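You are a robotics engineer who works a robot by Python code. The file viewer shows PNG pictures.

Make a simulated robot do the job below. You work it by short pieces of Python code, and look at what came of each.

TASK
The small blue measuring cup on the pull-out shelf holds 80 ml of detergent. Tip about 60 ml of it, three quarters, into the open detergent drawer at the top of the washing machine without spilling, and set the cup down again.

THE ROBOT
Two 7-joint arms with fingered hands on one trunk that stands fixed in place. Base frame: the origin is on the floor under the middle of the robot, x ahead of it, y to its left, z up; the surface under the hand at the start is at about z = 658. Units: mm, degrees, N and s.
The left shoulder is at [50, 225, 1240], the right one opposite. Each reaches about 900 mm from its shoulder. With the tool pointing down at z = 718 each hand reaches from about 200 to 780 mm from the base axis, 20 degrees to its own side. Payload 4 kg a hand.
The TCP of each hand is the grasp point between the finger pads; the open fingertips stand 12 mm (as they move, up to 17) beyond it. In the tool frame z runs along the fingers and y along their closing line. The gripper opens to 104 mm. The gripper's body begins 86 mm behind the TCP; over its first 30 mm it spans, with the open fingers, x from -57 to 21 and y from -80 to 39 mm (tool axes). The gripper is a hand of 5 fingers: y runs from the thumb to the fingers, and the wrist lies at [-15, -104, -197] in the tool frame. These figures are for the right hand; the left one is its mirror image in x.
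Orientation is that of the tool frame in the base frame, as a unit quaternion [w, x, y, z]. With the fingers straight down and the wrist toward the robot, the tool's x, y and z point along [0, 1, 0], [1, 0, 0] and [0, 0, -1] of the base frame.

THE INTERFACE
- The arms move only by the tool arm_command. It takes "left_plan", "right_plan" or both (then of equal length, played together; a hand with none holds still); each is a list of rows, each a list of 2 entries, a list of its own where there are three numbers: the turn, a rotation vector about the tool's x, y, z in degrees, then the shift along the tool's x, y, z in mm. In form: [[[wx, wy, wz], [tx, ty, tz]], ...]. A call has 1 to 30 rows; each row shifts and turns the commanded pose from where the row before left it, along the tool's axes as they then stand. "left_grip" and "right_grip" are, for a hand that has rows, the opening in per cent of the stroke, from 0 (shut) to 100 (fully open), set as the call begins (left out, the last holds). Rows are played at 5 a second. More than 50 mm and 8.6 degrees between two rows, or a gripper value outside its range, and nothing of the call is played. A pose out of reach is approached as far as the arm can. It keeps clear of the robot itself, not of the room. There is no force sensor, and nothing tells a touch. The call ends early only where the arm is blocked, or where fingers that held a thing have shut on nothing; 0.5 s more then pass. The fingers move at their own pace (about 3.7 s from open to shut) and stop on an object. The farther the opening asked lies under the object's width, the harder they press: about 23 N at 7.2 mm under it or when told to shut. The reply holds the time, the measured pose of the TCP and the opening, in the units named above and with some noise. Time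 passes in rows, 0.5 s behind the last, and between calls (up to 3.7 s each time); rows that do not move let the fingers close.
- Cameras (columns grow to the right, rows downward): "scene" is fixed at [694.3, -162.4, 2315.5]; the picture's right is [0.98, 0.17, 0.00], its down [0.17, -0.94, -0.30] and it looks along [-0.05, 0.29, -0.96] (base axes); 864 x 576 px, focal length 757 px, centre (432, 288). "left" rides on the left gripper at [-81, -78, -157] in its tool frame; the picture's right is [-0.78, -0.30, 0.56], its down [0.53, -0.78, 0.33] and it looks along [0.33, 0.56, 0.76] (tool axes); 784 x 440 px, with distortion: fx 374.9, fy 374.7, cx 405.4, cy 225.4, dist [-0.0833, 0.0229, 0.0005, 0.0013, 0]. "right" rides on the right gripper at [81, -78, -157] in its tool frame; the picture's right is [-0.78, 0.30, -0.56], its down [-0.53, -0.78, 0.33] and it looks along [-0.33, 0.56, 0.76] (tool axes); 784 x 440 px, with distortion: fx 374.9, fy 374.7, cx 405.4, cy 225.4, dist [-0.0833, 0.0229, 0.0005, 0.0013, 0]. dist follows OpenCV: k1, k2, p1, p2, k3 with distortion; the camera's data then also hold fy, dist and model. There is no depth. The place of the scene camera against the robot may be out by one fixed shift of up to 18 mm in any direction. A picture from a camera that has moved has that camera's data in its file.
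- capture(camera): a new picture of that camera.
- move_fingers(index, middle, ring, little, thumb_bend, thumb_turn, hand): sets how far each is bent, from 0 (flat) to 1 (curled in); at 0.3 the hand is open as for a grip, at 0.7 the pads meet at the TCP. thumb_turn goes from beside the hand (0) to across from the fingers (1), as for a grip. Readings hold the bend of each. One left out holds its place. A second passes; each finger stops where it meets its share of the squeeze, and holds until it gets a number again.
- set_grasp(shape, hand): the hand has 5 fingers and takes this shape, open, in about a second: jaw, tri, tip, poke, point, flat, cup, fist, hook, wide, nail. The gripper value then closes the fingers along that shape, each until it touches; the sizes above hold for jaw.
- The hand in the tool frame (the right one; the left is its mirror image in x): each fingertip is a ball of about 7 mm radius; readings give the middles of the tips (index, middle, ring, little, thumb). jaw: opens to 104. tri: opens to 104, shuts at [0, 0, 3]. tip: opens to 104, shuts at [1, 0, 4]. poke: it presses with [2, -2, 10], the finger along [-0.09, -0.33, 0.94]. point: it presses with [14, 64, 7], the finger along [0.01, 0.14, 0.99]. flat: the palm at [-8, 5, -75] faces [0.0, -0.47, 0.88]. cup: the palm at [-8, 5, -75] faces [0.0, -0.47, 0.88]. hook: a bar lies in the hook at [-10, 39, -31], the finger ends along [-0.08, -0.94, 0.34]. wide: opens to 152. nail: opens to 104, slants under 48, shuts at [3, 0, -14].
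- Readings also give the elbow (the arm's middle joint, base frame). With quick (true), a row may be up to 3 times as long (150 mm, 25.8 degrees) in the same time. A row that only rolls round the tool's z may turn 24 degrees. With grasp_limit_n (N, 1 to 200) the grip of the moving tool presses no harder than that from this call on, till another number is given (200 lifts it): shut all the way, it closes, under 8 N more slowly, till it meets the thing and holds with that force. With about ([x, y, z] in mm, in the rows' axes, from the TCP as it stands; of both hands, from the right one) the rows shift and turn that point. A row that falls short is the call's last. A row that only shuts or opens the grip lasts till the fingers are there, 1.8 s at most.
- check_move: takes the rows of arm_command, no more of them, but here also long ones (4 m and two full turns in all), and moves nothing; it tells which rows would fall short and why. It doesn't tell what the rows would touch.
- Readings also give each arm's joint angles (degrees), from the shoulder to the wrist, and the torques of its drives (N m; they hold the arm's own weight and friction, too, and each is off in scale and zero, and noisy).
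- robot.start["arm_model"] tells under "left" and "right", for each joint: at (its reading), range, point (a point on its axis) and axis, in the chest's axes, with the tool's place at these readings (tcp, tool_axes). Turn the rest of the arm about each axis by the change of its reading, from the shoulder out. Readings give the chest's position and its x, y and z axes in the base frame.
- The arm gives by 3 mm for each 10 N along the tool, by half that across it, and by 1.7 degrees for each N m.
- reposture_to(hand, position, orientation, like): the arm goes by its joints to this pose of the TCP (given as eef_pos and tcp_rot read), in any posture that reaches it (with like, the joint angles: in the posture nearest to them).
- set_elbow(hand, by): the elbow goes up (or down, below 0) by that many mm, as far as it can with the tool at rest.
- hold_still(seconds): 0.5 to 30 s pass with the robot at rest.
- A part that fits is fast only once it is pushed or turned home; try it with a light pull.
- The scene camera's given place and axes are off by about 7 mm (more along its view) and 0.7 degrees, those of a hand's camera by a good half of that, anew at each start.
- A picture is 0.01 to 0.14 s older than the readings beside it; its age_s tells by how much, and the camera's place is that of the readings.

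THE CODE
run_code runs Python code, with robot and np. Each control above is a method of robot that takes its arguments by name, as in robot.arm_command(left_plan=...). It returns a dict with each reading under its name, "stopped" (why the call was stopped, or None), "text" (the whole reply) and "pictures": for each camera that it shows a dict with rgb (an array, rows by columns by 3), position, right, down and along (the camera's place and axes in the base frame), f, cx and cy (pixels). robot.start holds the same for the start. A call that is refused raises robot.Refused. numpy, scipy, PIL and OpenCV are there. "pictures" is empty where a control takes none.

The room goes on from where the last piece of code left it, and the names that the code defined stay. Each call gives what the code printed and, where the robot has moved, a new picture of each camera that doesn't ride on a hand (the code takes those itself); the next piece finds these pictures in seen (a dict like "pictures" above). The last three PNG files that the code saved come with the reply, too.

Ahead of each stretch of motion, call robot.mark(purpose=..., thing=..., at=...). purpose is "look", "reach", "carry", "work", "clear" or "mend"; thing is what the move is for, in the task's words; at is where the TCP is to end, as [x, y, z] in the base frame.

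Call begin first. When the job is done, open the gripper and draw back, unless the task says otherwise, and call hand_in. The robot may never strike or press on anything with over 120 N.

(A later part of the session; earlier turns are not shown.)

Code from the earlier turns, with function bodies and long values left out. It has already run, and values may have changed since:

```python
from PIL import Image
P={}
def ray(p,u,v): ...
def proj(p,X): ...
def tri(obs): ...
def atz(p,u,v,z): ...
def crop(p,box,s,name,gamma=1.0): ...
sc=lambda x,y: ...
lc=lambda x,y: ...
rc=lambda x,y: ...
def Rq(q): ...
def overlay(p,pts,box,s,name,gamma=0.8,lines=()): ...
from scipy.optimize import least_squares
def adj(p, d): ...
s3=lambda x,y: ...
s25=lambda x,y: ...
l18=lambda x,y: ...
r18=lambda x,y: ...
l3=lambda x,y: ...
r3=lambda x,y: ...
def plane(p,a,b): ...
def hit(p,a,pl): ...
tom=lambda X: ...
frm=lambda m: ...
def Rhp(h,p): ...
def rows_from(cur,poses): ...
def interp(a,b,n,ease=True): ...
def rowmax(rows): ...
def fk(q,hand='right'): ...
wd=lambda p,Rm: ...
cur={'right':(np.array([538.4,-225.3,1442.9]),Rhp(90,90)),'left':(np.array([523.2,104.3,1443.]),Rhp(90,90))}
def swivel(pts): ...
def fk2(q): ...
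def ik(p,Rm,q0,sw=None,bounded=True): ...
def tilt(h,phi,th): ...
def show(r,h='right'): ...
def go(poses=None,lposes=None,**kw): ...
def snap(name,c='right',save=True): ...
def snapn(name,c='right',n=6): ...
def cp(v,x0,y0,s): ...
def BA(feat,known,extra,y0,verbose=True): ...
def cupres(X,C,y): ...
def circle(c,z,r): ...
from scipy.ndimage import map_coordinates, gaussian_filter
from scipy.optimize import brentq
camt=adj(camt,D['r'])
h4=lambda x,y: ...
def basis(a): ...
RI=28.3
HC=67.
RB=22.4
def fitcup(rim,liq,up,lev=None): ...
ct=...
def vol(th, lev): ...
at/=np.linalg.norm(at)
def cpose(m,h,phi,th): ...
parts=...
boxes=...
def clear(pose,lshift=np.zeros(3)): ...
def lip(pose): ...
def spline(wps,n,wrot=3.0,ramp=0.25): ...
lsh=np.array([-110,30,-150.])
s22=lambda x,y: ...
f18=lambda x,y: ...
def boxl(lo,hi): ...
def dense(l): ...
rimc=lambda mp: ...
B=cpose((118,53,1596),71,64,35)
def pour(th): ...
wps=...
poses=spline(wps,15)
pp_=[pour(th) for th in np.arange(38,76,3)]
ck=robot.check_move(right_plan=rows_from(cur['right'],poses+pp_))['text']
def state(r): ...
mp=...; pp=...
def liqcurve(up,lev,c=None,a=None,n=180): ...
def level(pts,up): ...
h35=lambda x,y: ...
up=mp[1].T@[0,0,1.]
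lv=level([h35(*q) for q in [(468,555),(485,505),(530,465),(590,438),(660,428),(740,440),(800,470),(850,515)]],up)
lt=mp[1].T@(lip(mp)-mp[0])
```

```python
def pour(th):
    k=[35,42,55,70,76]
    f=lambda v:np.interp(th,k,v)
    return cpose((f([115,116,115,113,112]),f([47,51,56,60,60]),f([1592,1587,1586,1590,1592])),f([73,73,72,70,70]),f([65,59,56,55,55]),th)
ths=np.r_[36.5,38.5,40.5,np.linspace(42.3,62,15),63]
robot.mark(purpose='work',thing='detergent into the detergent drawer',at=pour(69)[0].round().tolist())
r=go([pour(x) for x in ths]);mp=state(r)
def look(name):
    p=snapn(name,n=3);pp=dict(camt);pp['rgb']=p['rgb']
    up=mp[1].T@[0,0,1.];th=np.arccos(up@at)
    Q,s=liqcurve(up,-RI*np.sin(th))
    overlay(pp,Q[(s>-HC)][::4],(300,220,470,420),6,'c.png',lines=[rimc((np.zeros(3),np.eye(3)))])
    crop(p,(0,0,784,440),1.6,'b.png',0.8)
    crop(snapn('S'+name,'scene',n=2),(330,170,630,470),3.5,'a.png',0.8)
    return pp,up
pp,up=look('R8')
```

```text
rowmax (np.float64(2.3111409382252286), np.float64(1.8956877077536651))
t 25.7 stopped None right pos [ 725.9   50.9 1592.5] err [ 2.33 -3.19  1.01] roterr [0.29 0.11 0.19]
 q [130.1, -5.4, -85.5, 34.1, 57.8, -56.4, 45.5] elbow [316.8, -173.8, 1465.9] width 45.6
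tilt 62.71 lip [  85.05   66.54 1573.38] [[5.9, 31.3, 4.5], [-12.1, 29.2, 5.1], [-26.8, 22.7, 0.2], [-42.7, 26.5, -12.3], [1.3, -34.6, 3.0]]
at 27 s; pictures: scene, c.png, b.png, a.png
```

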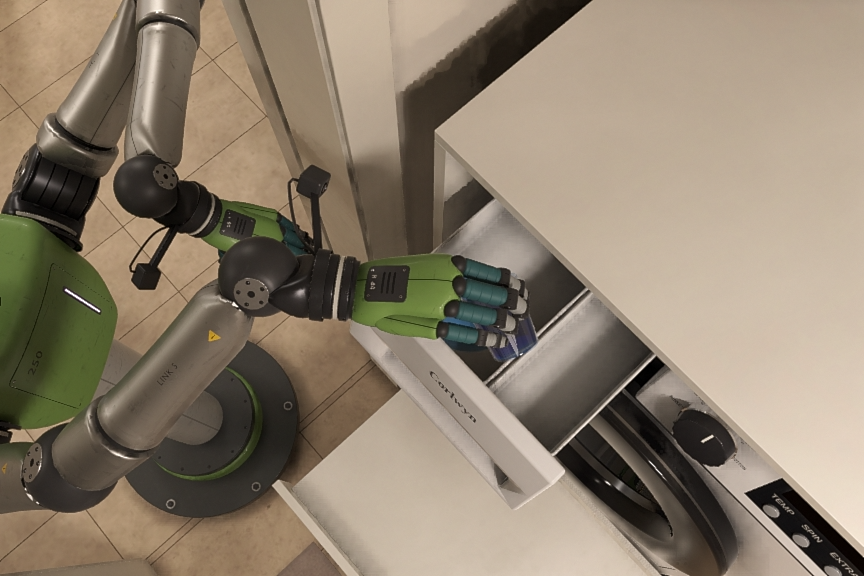

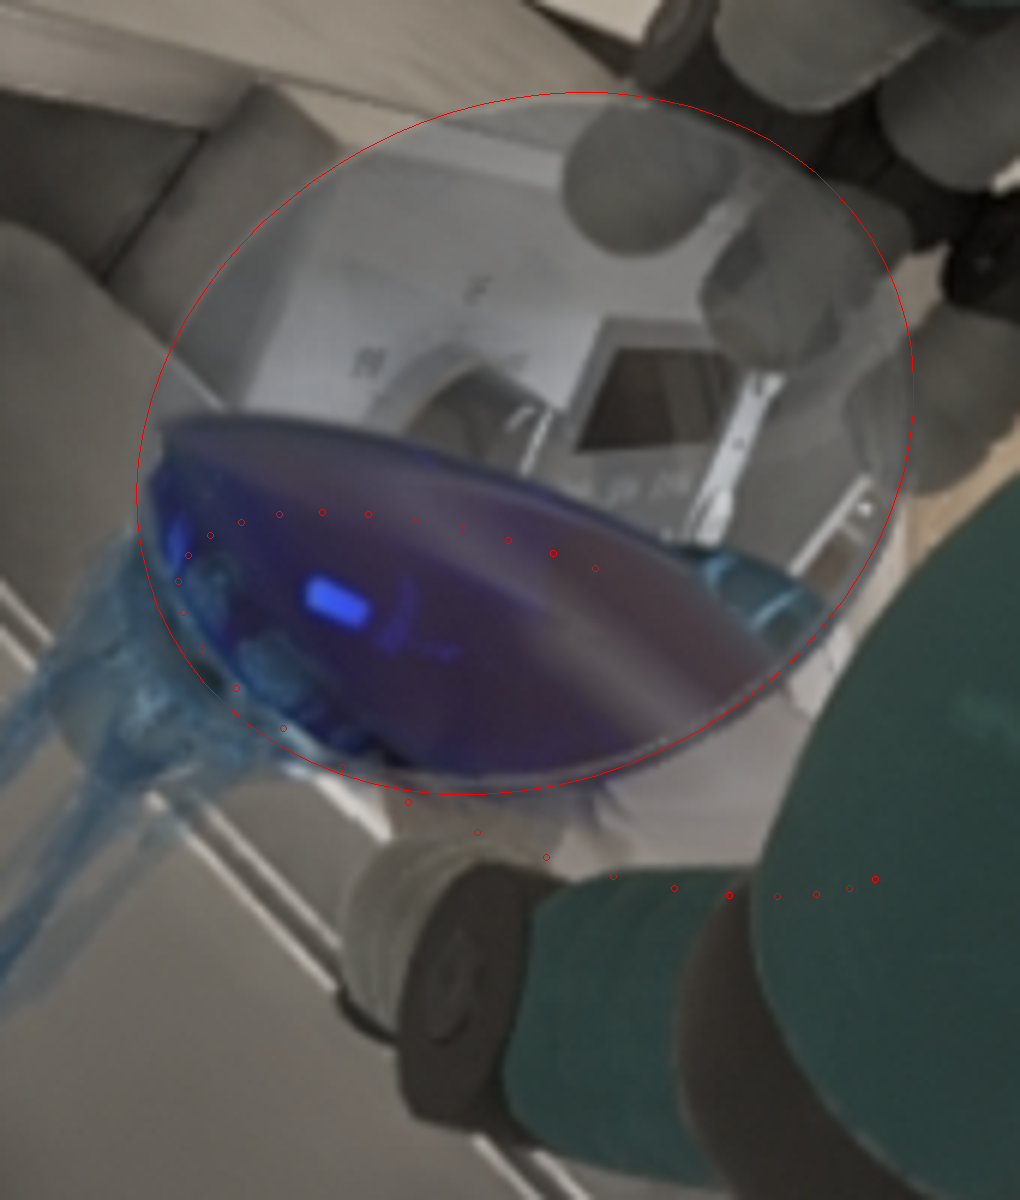

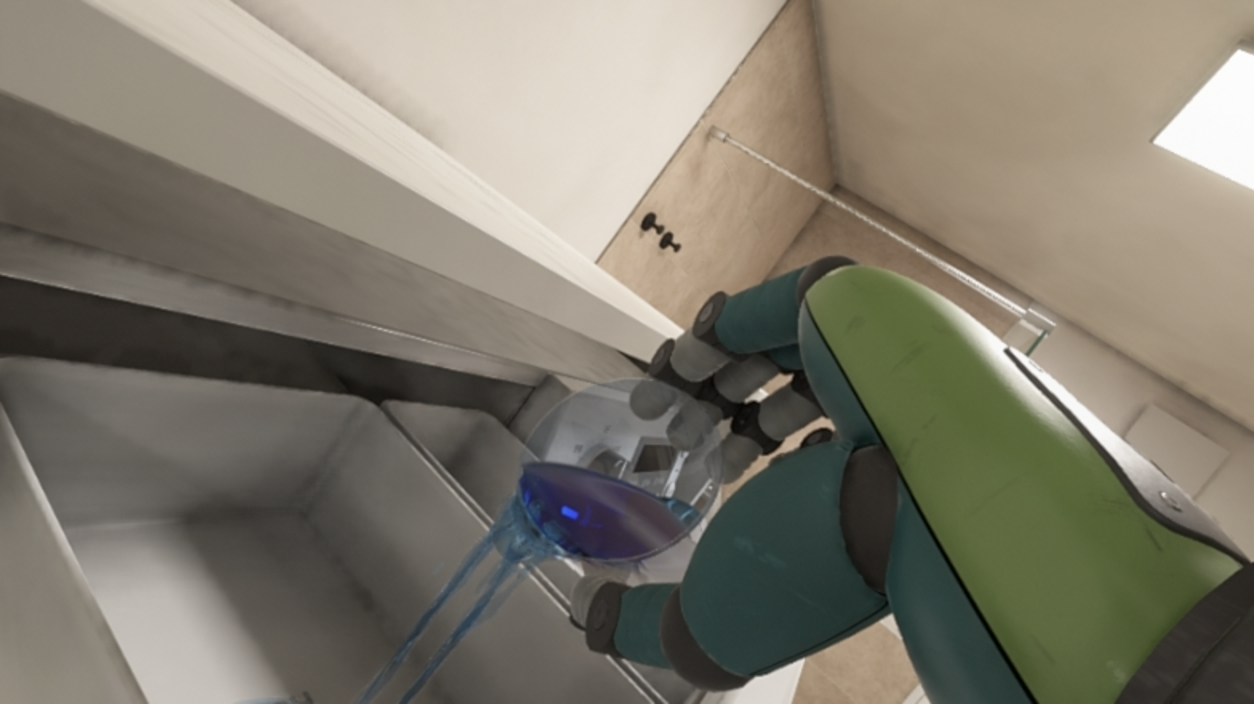

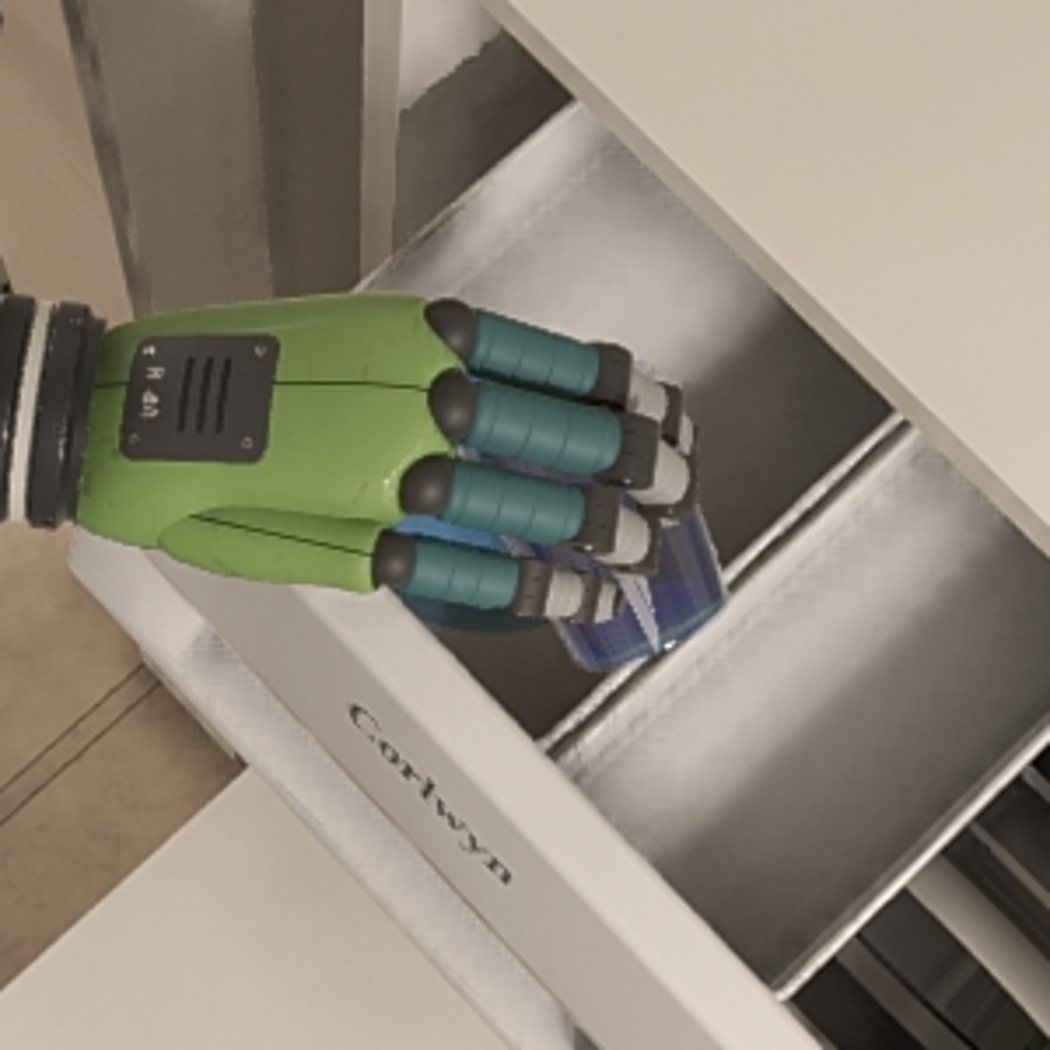

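```python
h6=lambda x,y:(300+x/6-.5,220+y/6-.5)
level([h6(*q) for q in [(200,412),(300,415),(400,436),(500,468),(600,508),(660,537)]],up)
p=snapn('R9',n=1);pp=dict(camt);pp['rgb']=p['rgb']
def levels(pp,up,name='c.png',vols=(20,30,40)):
    th=np.degrees(np.arccos(up@at));pts=[]
    for v in vols:
        Q,s=liqcurve(up,brentq(lambda l:vol(th,l)-v,-80,10));pts+=list(Q[(s>-HC)&(s<0)][::4])
    overlay(pp,np.array(pts),(300,220,470,420),6,name,lines=[rimc((np.zeros(3),np.eye(3)))])
levels(pp,up,vols=(30,40,50))
crop(p,(0,0,784,440),1.6,'b.png',0.8)
```

```text
tilt 62.7 level [-18.11] over lip 7.04 ml 55.9 [-0.2  0.4  0.4  0.1 -0.2 -0.4]
at 31 s; pictures: c.png, b.png
```

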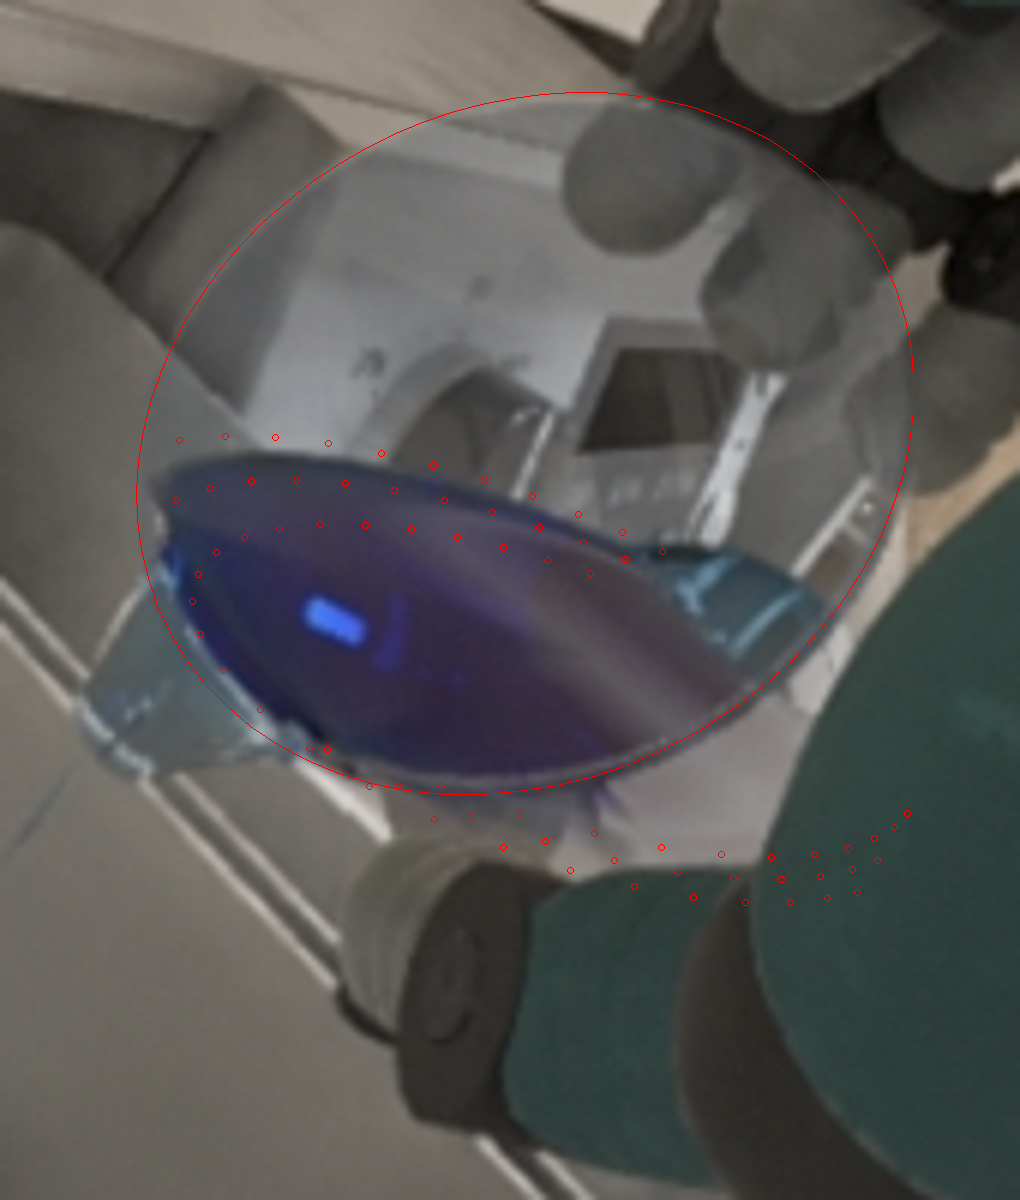

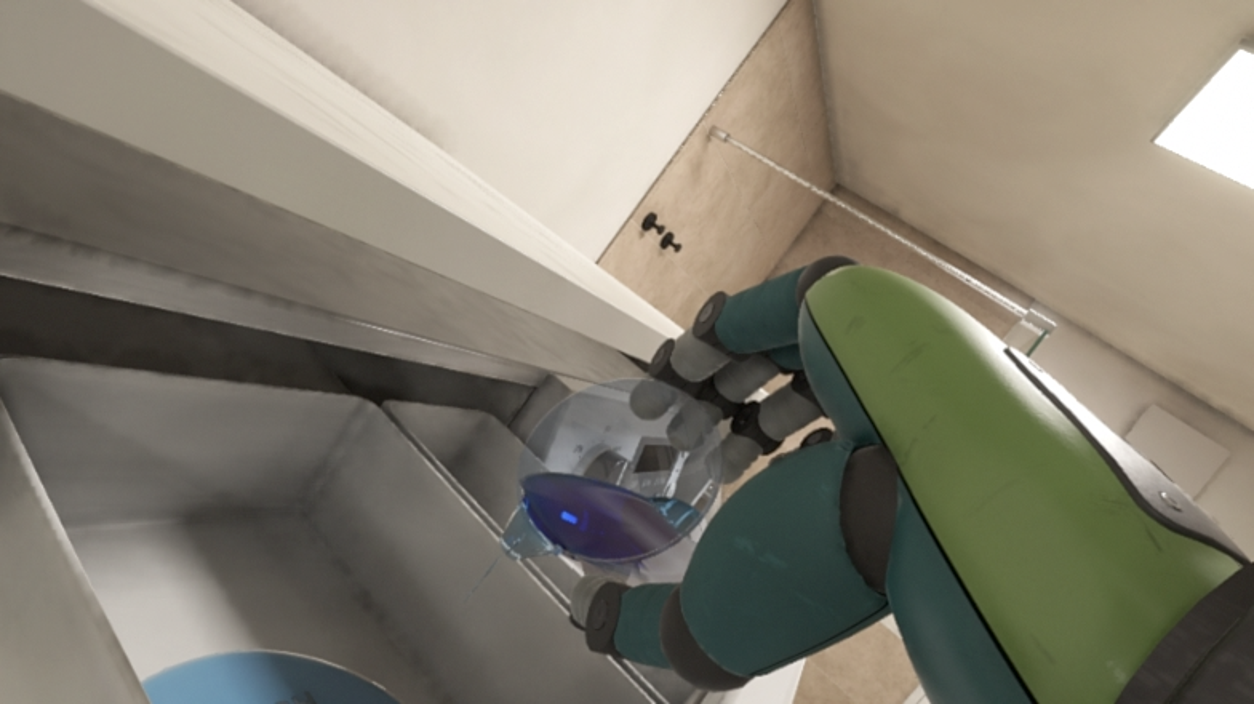

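```python
def edgepts(p,cols,y0=280,y1=345):
    im=gaussian_filter(p['rgb'].astype(float),(0.4,1.0,0));b=(im[...,2]-im[...,1])/(im[...,2]+im[...,1]+1)
    out=[]
    for x in cols:
        col=b[y0:y1,x];k=np.argmax(col>0.10)
        gcol=im[y0:y1,x,1];lo=max(k-5,1);d=gcol[lo-1:k+1]-gcol[lo+1:k+3];j=int(np.argmax(d))
        off=0
        if 0<j<len(d)-1: off=0.5*(d[j-1]-d[j+1])/(d[j-1]-2*d[j]+d[j+1])
        out.append((x,y0+lo+j+off))
    return out
cols=[338,345,352,360,368,376]
for n in ('R8','R9'): e=edgepts(P[n],cols);level(e,up)
p=snapn('R10',n=1);pp=dict(camt);pp['rgb']=p['rgb'];level(edgepts(p,cols),up)
levels(pp,up,vols=(30,40,50))
for hd in (3,3.5,4,4.5,5): print(hd,[(th,round(vol(th,hd-RI*np.sin(np.radians(th))),1)) for th in (62.7,70,72,73,74,75,76,77,78)])
```

```text
tilt 62.7 level [-17.88] over lip 7.27 ml 56.7 [-0.7 -1.5 -0.3 -0.3  3.4 -1.2]
tilt 62.7 level [-20.98] over lip 4.16 ml 46.1 [ 0.1  0.3  0.3  0.2 -0.3 -0.3]
tilt 62.7 level [-21.34] over lip 3.81 ml 44.9 [ 0.1  0.3  0.3  0.4 -0.5 -0.5]
3 [(62.7, 42.2), (70, 26.2), (72, 22.3), (73, 20.4), (74, 18.6), (75, 16.9), (76, 15.2), (77, 13.6), (78, 12.0)]
3.5 [(62.7, 43.8), (70, 27.7), (72, 23.7), (73, 21.8), (74, 20.0), (75, 18.2), (76, 16.5), (77, 14.8), (78, 13.2)]
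4 [(62.7, 45.5), (70, 29.2), (72, 25.2), (73, 23.2), (74, 21.4), (75, 19.5), (76, 17.8), (77, 16.1), (78, 14.4)]
4.5 [(62.7, 47.2), (70, 30.7), (72, 26.6), (73, 24.7), (74, 22.8), (75, 20.9), (76, 19.1), (77, 17.4), (78, 15.7)]
5 [(62.7, 48.9), (70, 32.2), (72, 28.1), (73, 26.1), (74, 24.2), (75, 22.3), (76, 20.5), (77, 18.7), (78, 17.0)]
at 34 s; pictures: c.png
```

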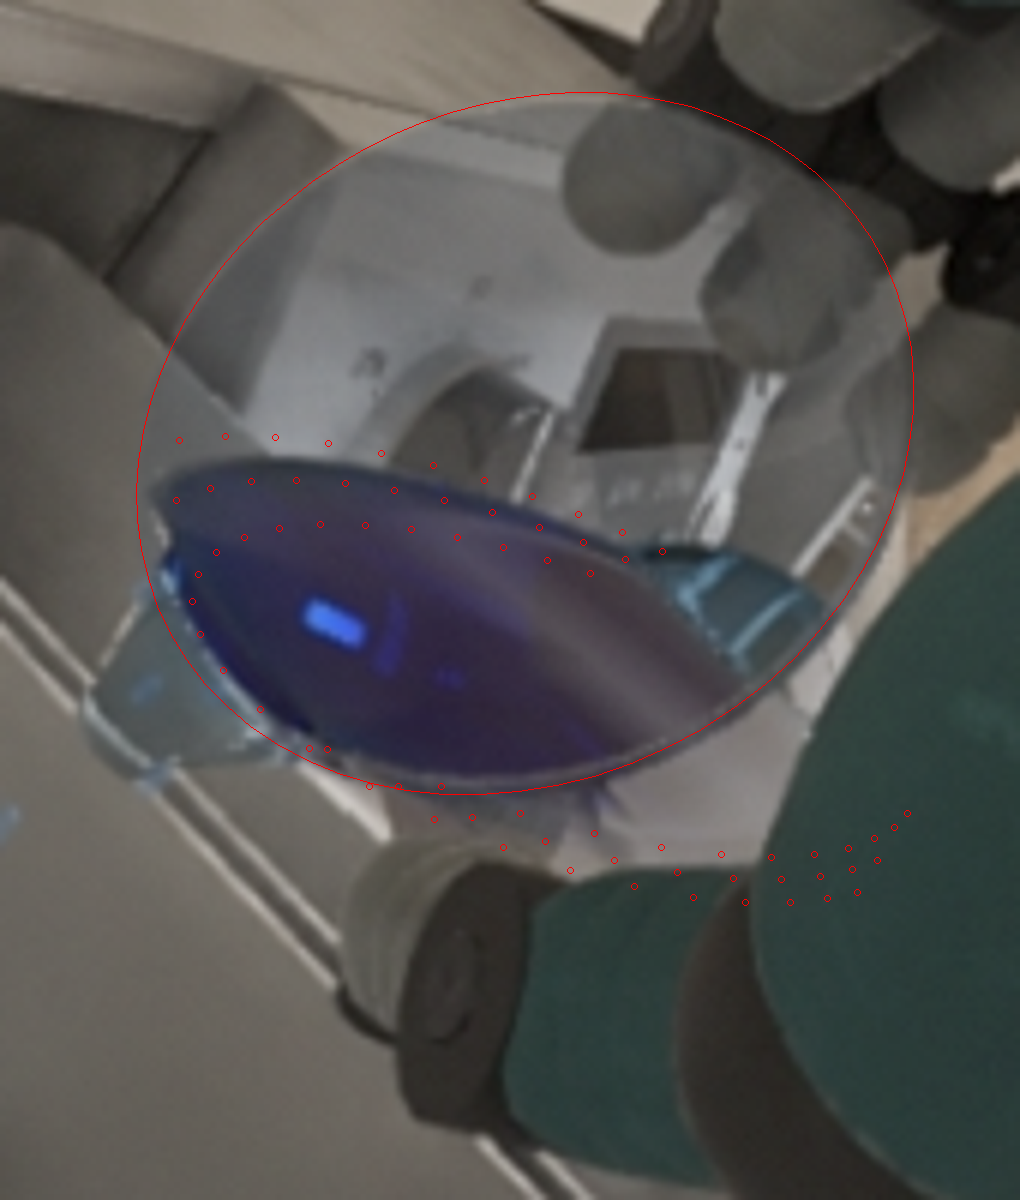

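```python
ths=[63.8,65.2,66.8,68.4,70,71.5,72.8,73.7,74.2]+[74.2]*8
robot.mark(purpose='work',thing='detergent into the detergent drawer',at=pour(74.2)[0].round().tolist())
r=go([pour(x) for x in ths]);mp=state(r);up=mp[1].T@[0,0,1.]
p=snapn('R11',n=1);pp=dict(camt);pp['rgb']=p['rgb'];level(edgepts(p,cols),up)
levels(pp,up,vols=(20,30))
crop(p,(0,0,784,440),1.6,'b.png',0.8)
```

```text
rowmax (np.float64(1.6277369571421956), np.float64(0.6680140957095813))
t 38.0 stopped None right pos [ 722.8   56.1 1595.4] err [-0.28 -1.03  1.09] roterr [-0.05  0.26  0.06]
 q [130.5, -4.6, -89.4, 39.3, 51.7, -55.2, 45.1] elbow [313.1, -175.3, 1465.8] width 45.6
tilt 74.09 lip [  83.92   68.3  1570.33] [[5.9, 31.3, 4.5], [-12.1, 29.2, 5.1], [-26.8, 22.7, 0.2], [-42.7, 26.5, -12.3], [1.3, -34.6, 3.0]]
Traceback (most recent call last):
  File "code29", line 5, in <module>
    p=snapn('R11',n=1);pp=dict(camt);pp['rgb']=p['rgb'];level(edgepts(p,cols),up)
                                                              ~~~~~~~^^^^^^^^
  File "code28", line 7, in edgepts
    gcol=im[y0:y1,x,1];lo=max(k-5,1);d=gcol[lo-1:k+1]-gcol[lo+1:k+3];j=int(np.argmax(d))
                                       ~~~~~~~~~~~~~~^~~~~~~~~~~~~~~
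ValueError: operands could not be broadcast together with shapes (7,) (6,)
at 38 s; pictures: scene
```

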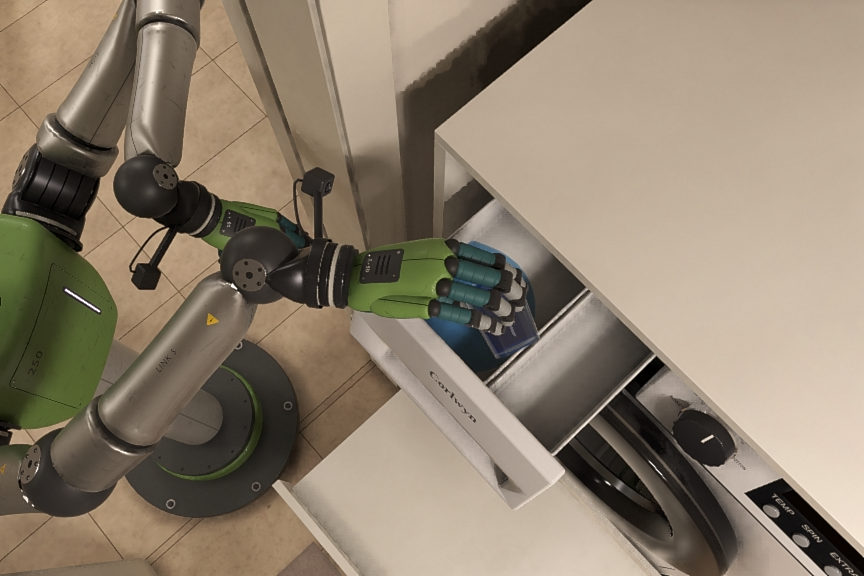

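```python
levels(pp,up,'a.png',vols=(20,30))
p=snapn('R12',n=1);pp=dict(camt);pp['rgb']=p['rgb']
levels(pp,up,vols=(20,30))
crop(p,(0,0,784,440),1.6,'b.png',0.8)
```

```text
at 42 s; pictures: a.png, c.png, b.png
```

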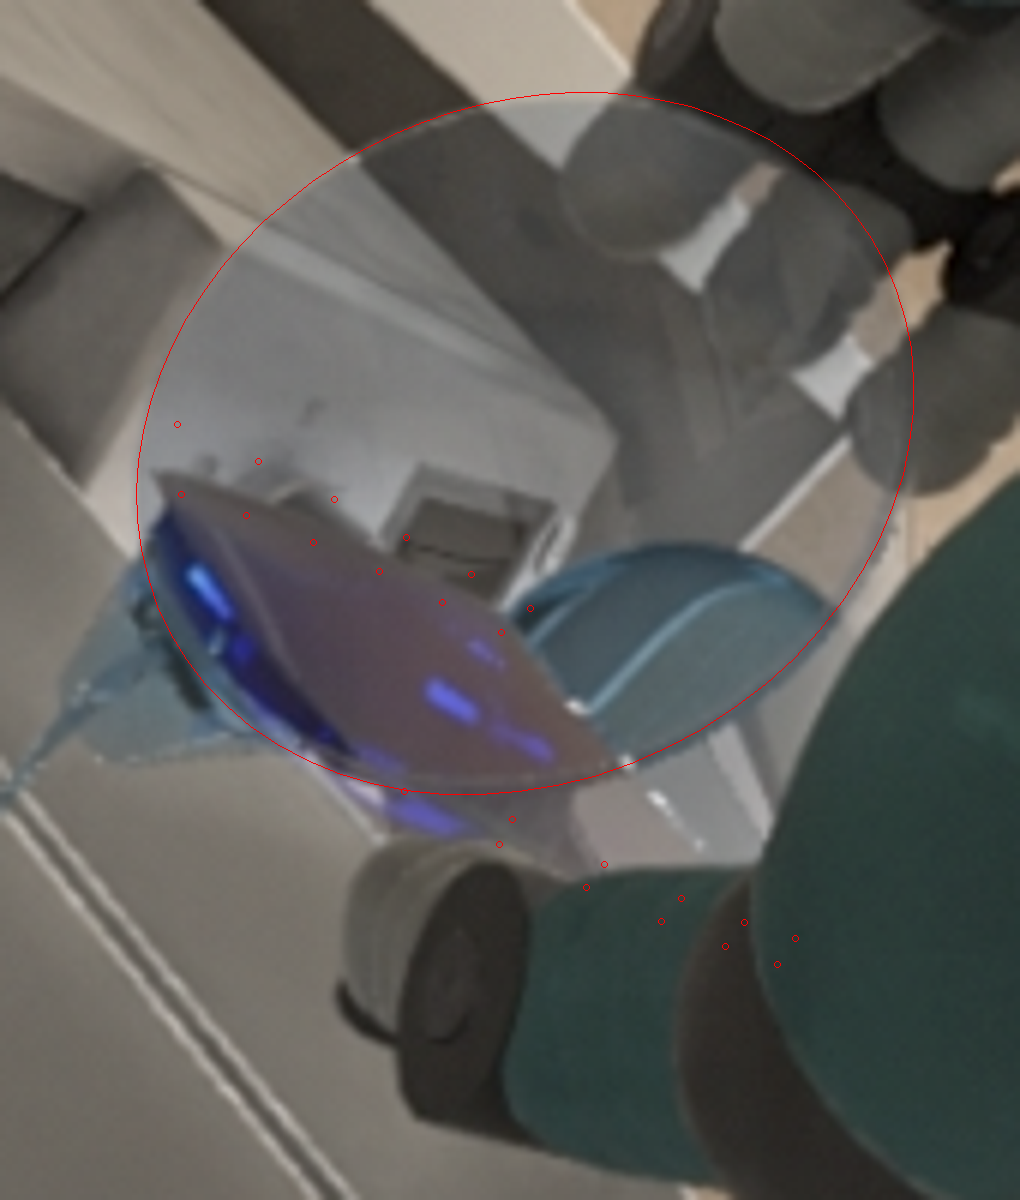

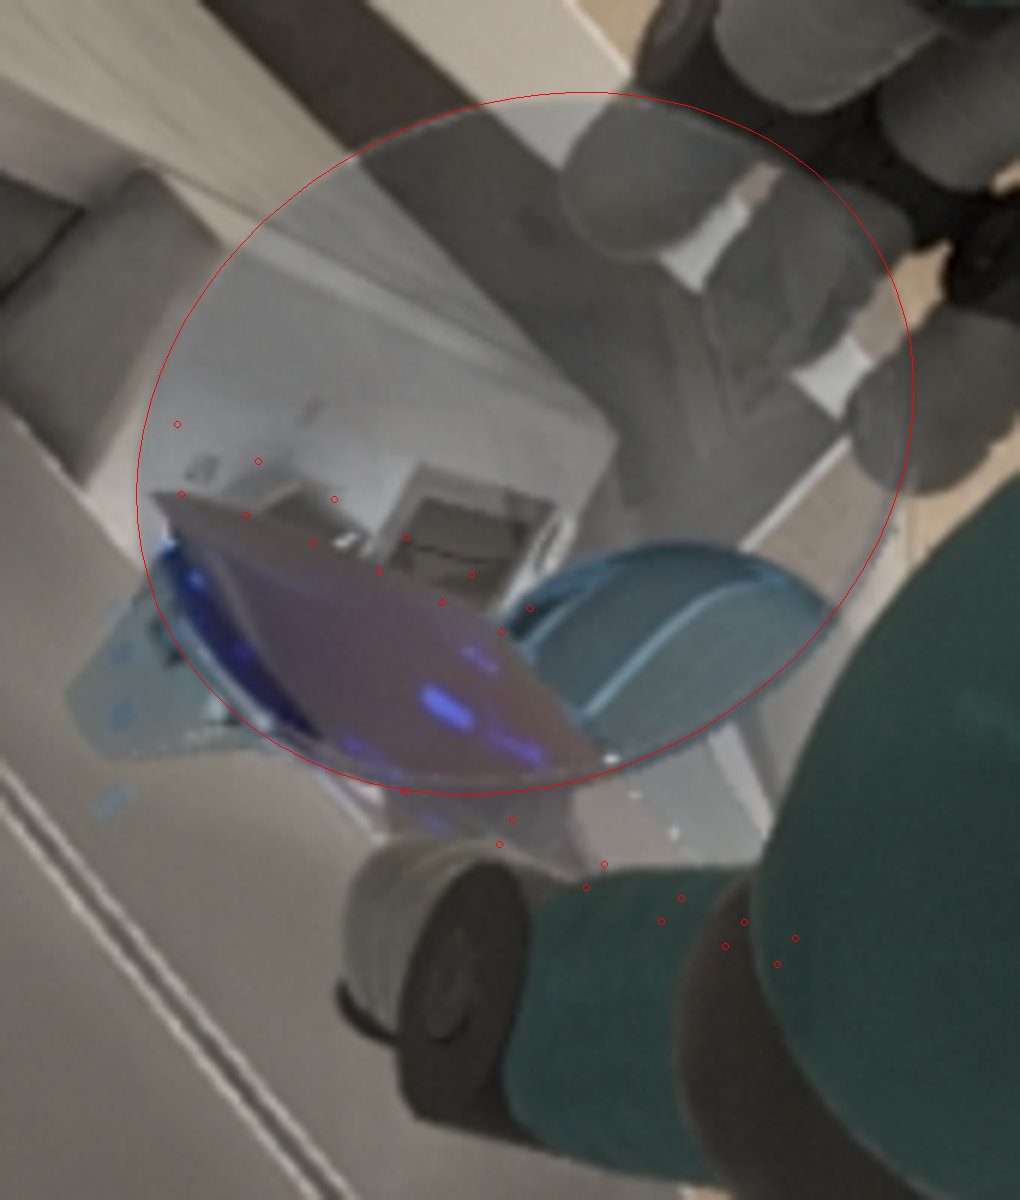

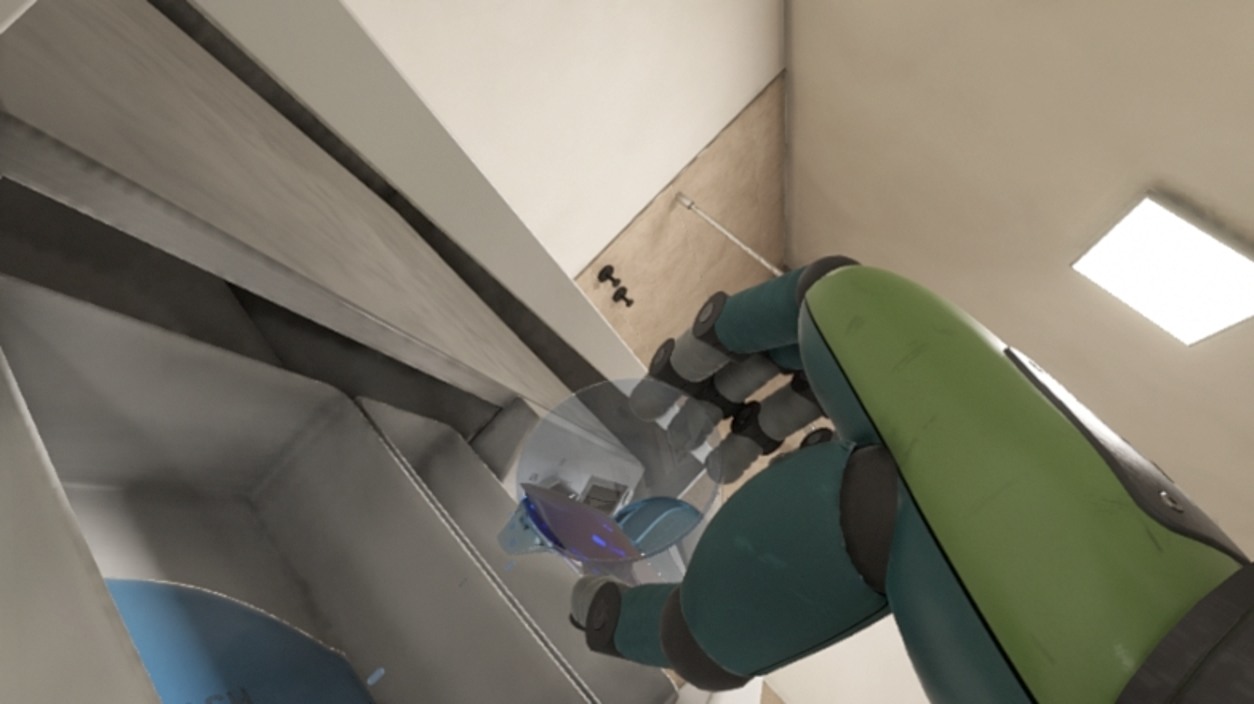

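```python
ths=[72,67.5,62,56,50,44,39,35]
E=cpose((110,45,1600),72,70,32)
poses=[pour(x) for x in ths]+interp(pour(35),E,2,False)
robot.mark(purpose='work',thing='small blue measuring cup',at=E[0].round().tolist())
r=go(poses);mp=state(r);up=mp[1].T@[0,0,1.]
p=snapn('R13',n=2);pp=dict(camt);pp['rgb']=p['rgb']
levels(pp,up,vols=(15,20,25))
crop(p,(0,0,784,440),1.6,'b.png',0.8)
crop(snapn('S13','scene',n=2),(330,170,630,470),3.5,'a.png',0.8)
```

```text
rowmax (np.float64(6.1605727220648205), np.float64(4.772253625793774))
t 44.5 stopped None right pos [ 714.5   40.9 1605.5] err [ 1.11 -3.04  1.76] roterr [0.08 0.36 0.15]
 q [130.5, -2.8, -78.8, 27.3, 75.9, -58.1, 54.1] elbow [315.7, -186.1, 1469.1] width 45.6
tilt 31.67 lip [  75.43   43.9  1605.78] [[5.9, 31.3, 4.5], [-12.1, 29.2, 5.1], [-26.8, 22.7, 0.2], [-42.7, 26.5, -12.3], [1.3, -34.6, 3.0]]
at 44 s; pictures: scene, c.png, b.png, a.png
```

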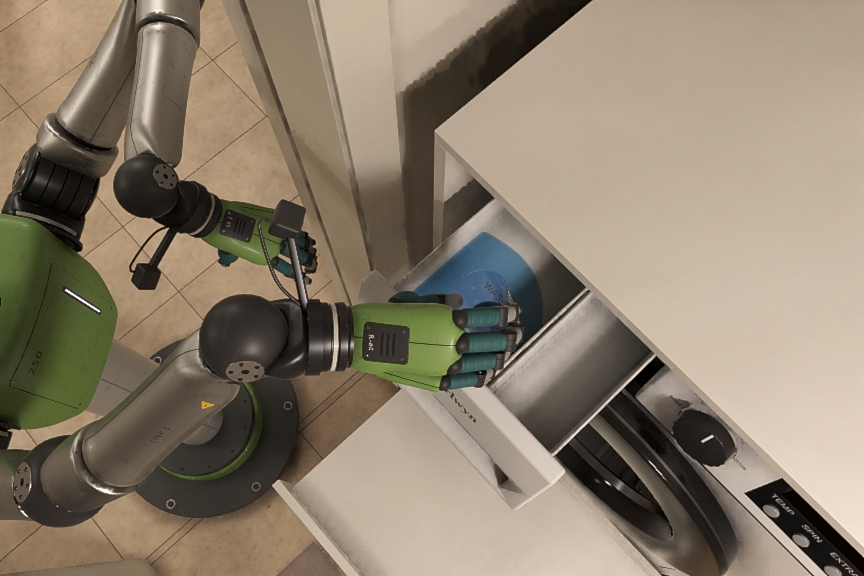

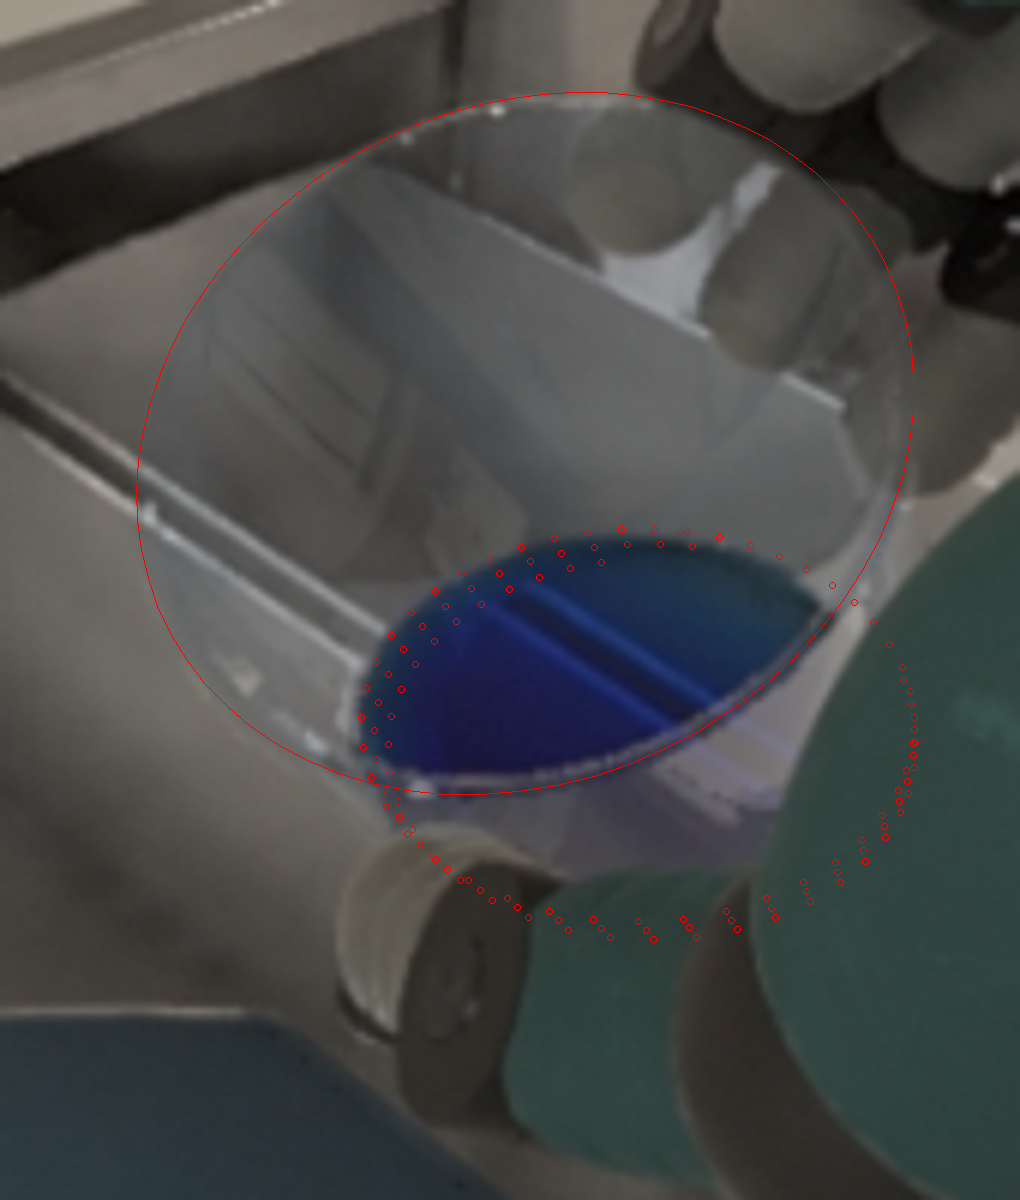

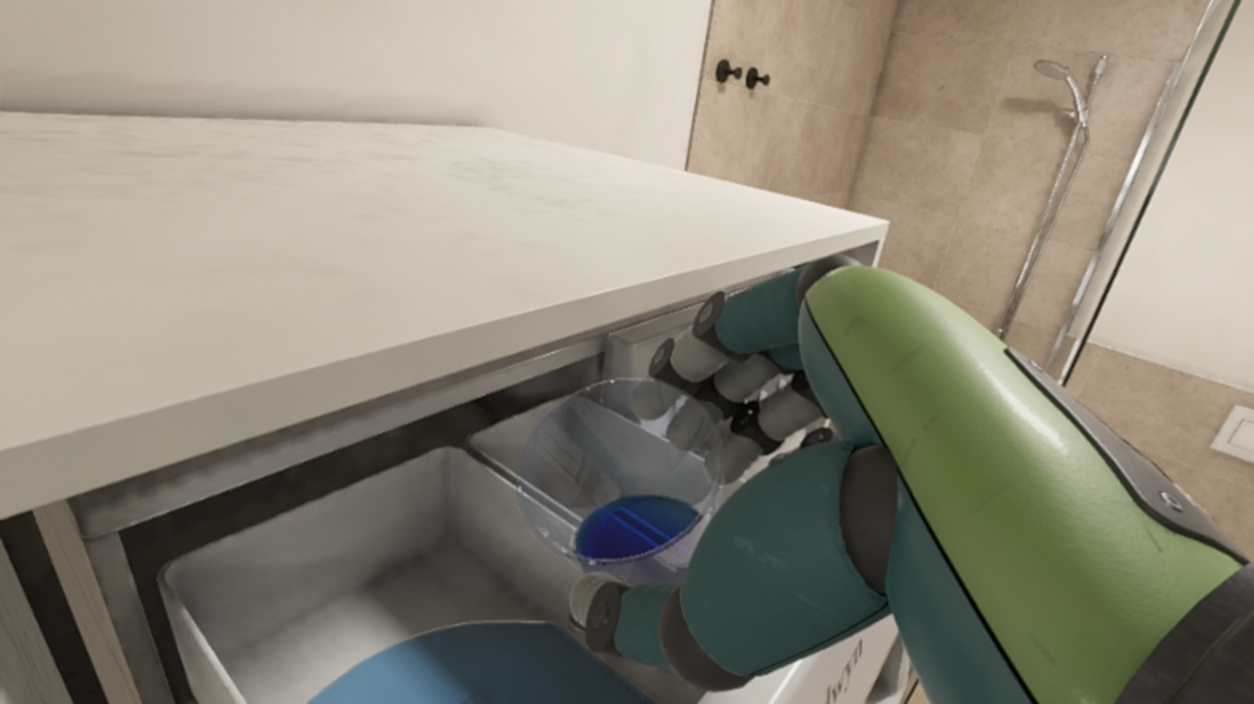

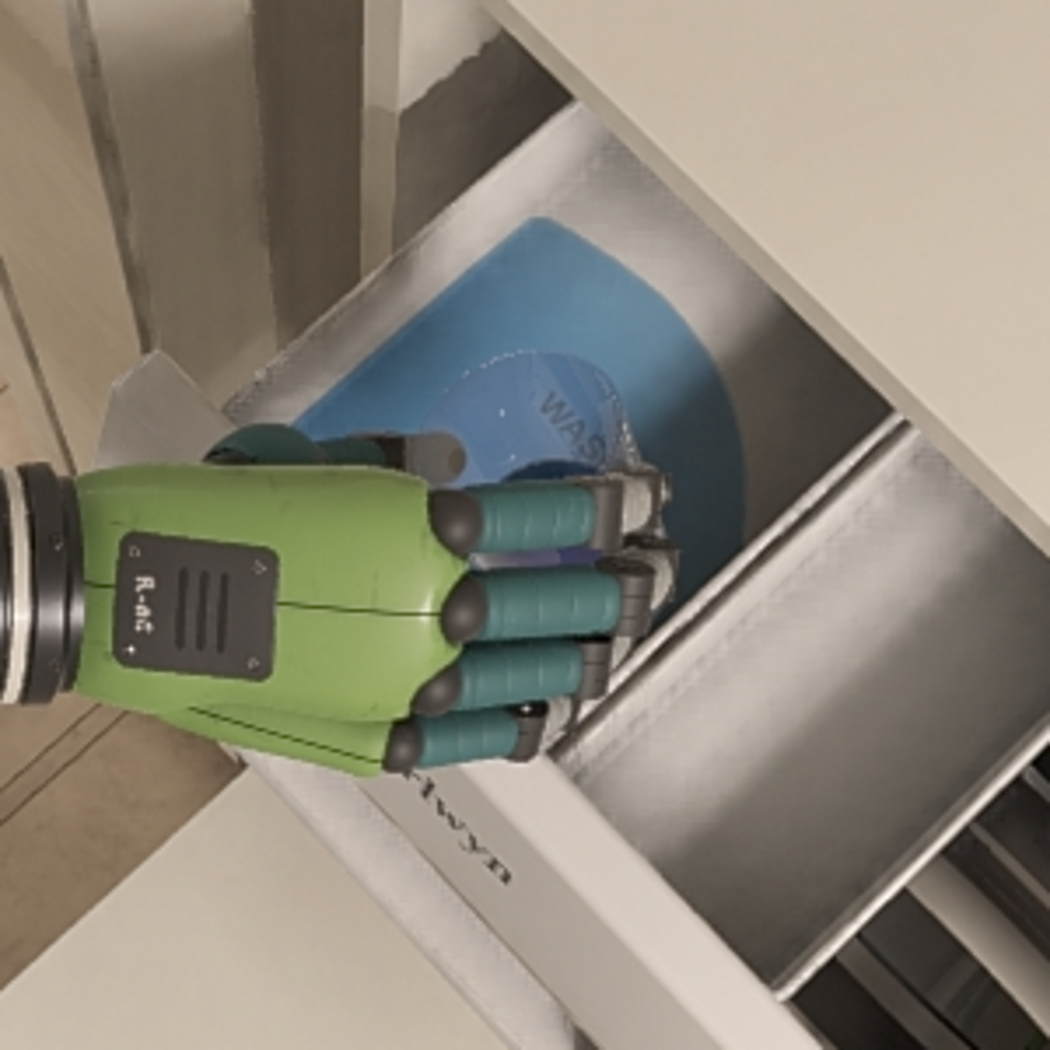

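```python
p=snapn('R14',n=4)
UP={'R14':up.copy()}
def crop2(p,name,box=(310,225,465,370),s=8,lo=10,hi=150):
    x0,y0,x1,y1=box;c=np.clip((p['rgb'][y0:y1,x0:x1]-lo)/(hi-lo),0,1)**0.8
    Image.fromarray((c*255).astype(np.uint8)).resize(((x1-x0)*s,(y1-y0)*s),Image.BICUBIC).save(name)
crop2(P['R14'],'a.png');crop2(P['R12'],'b.png');crop2(P['R7'],'c.png')
```

```text
at 44 s; pictures: a.png, b.png, c.png
```

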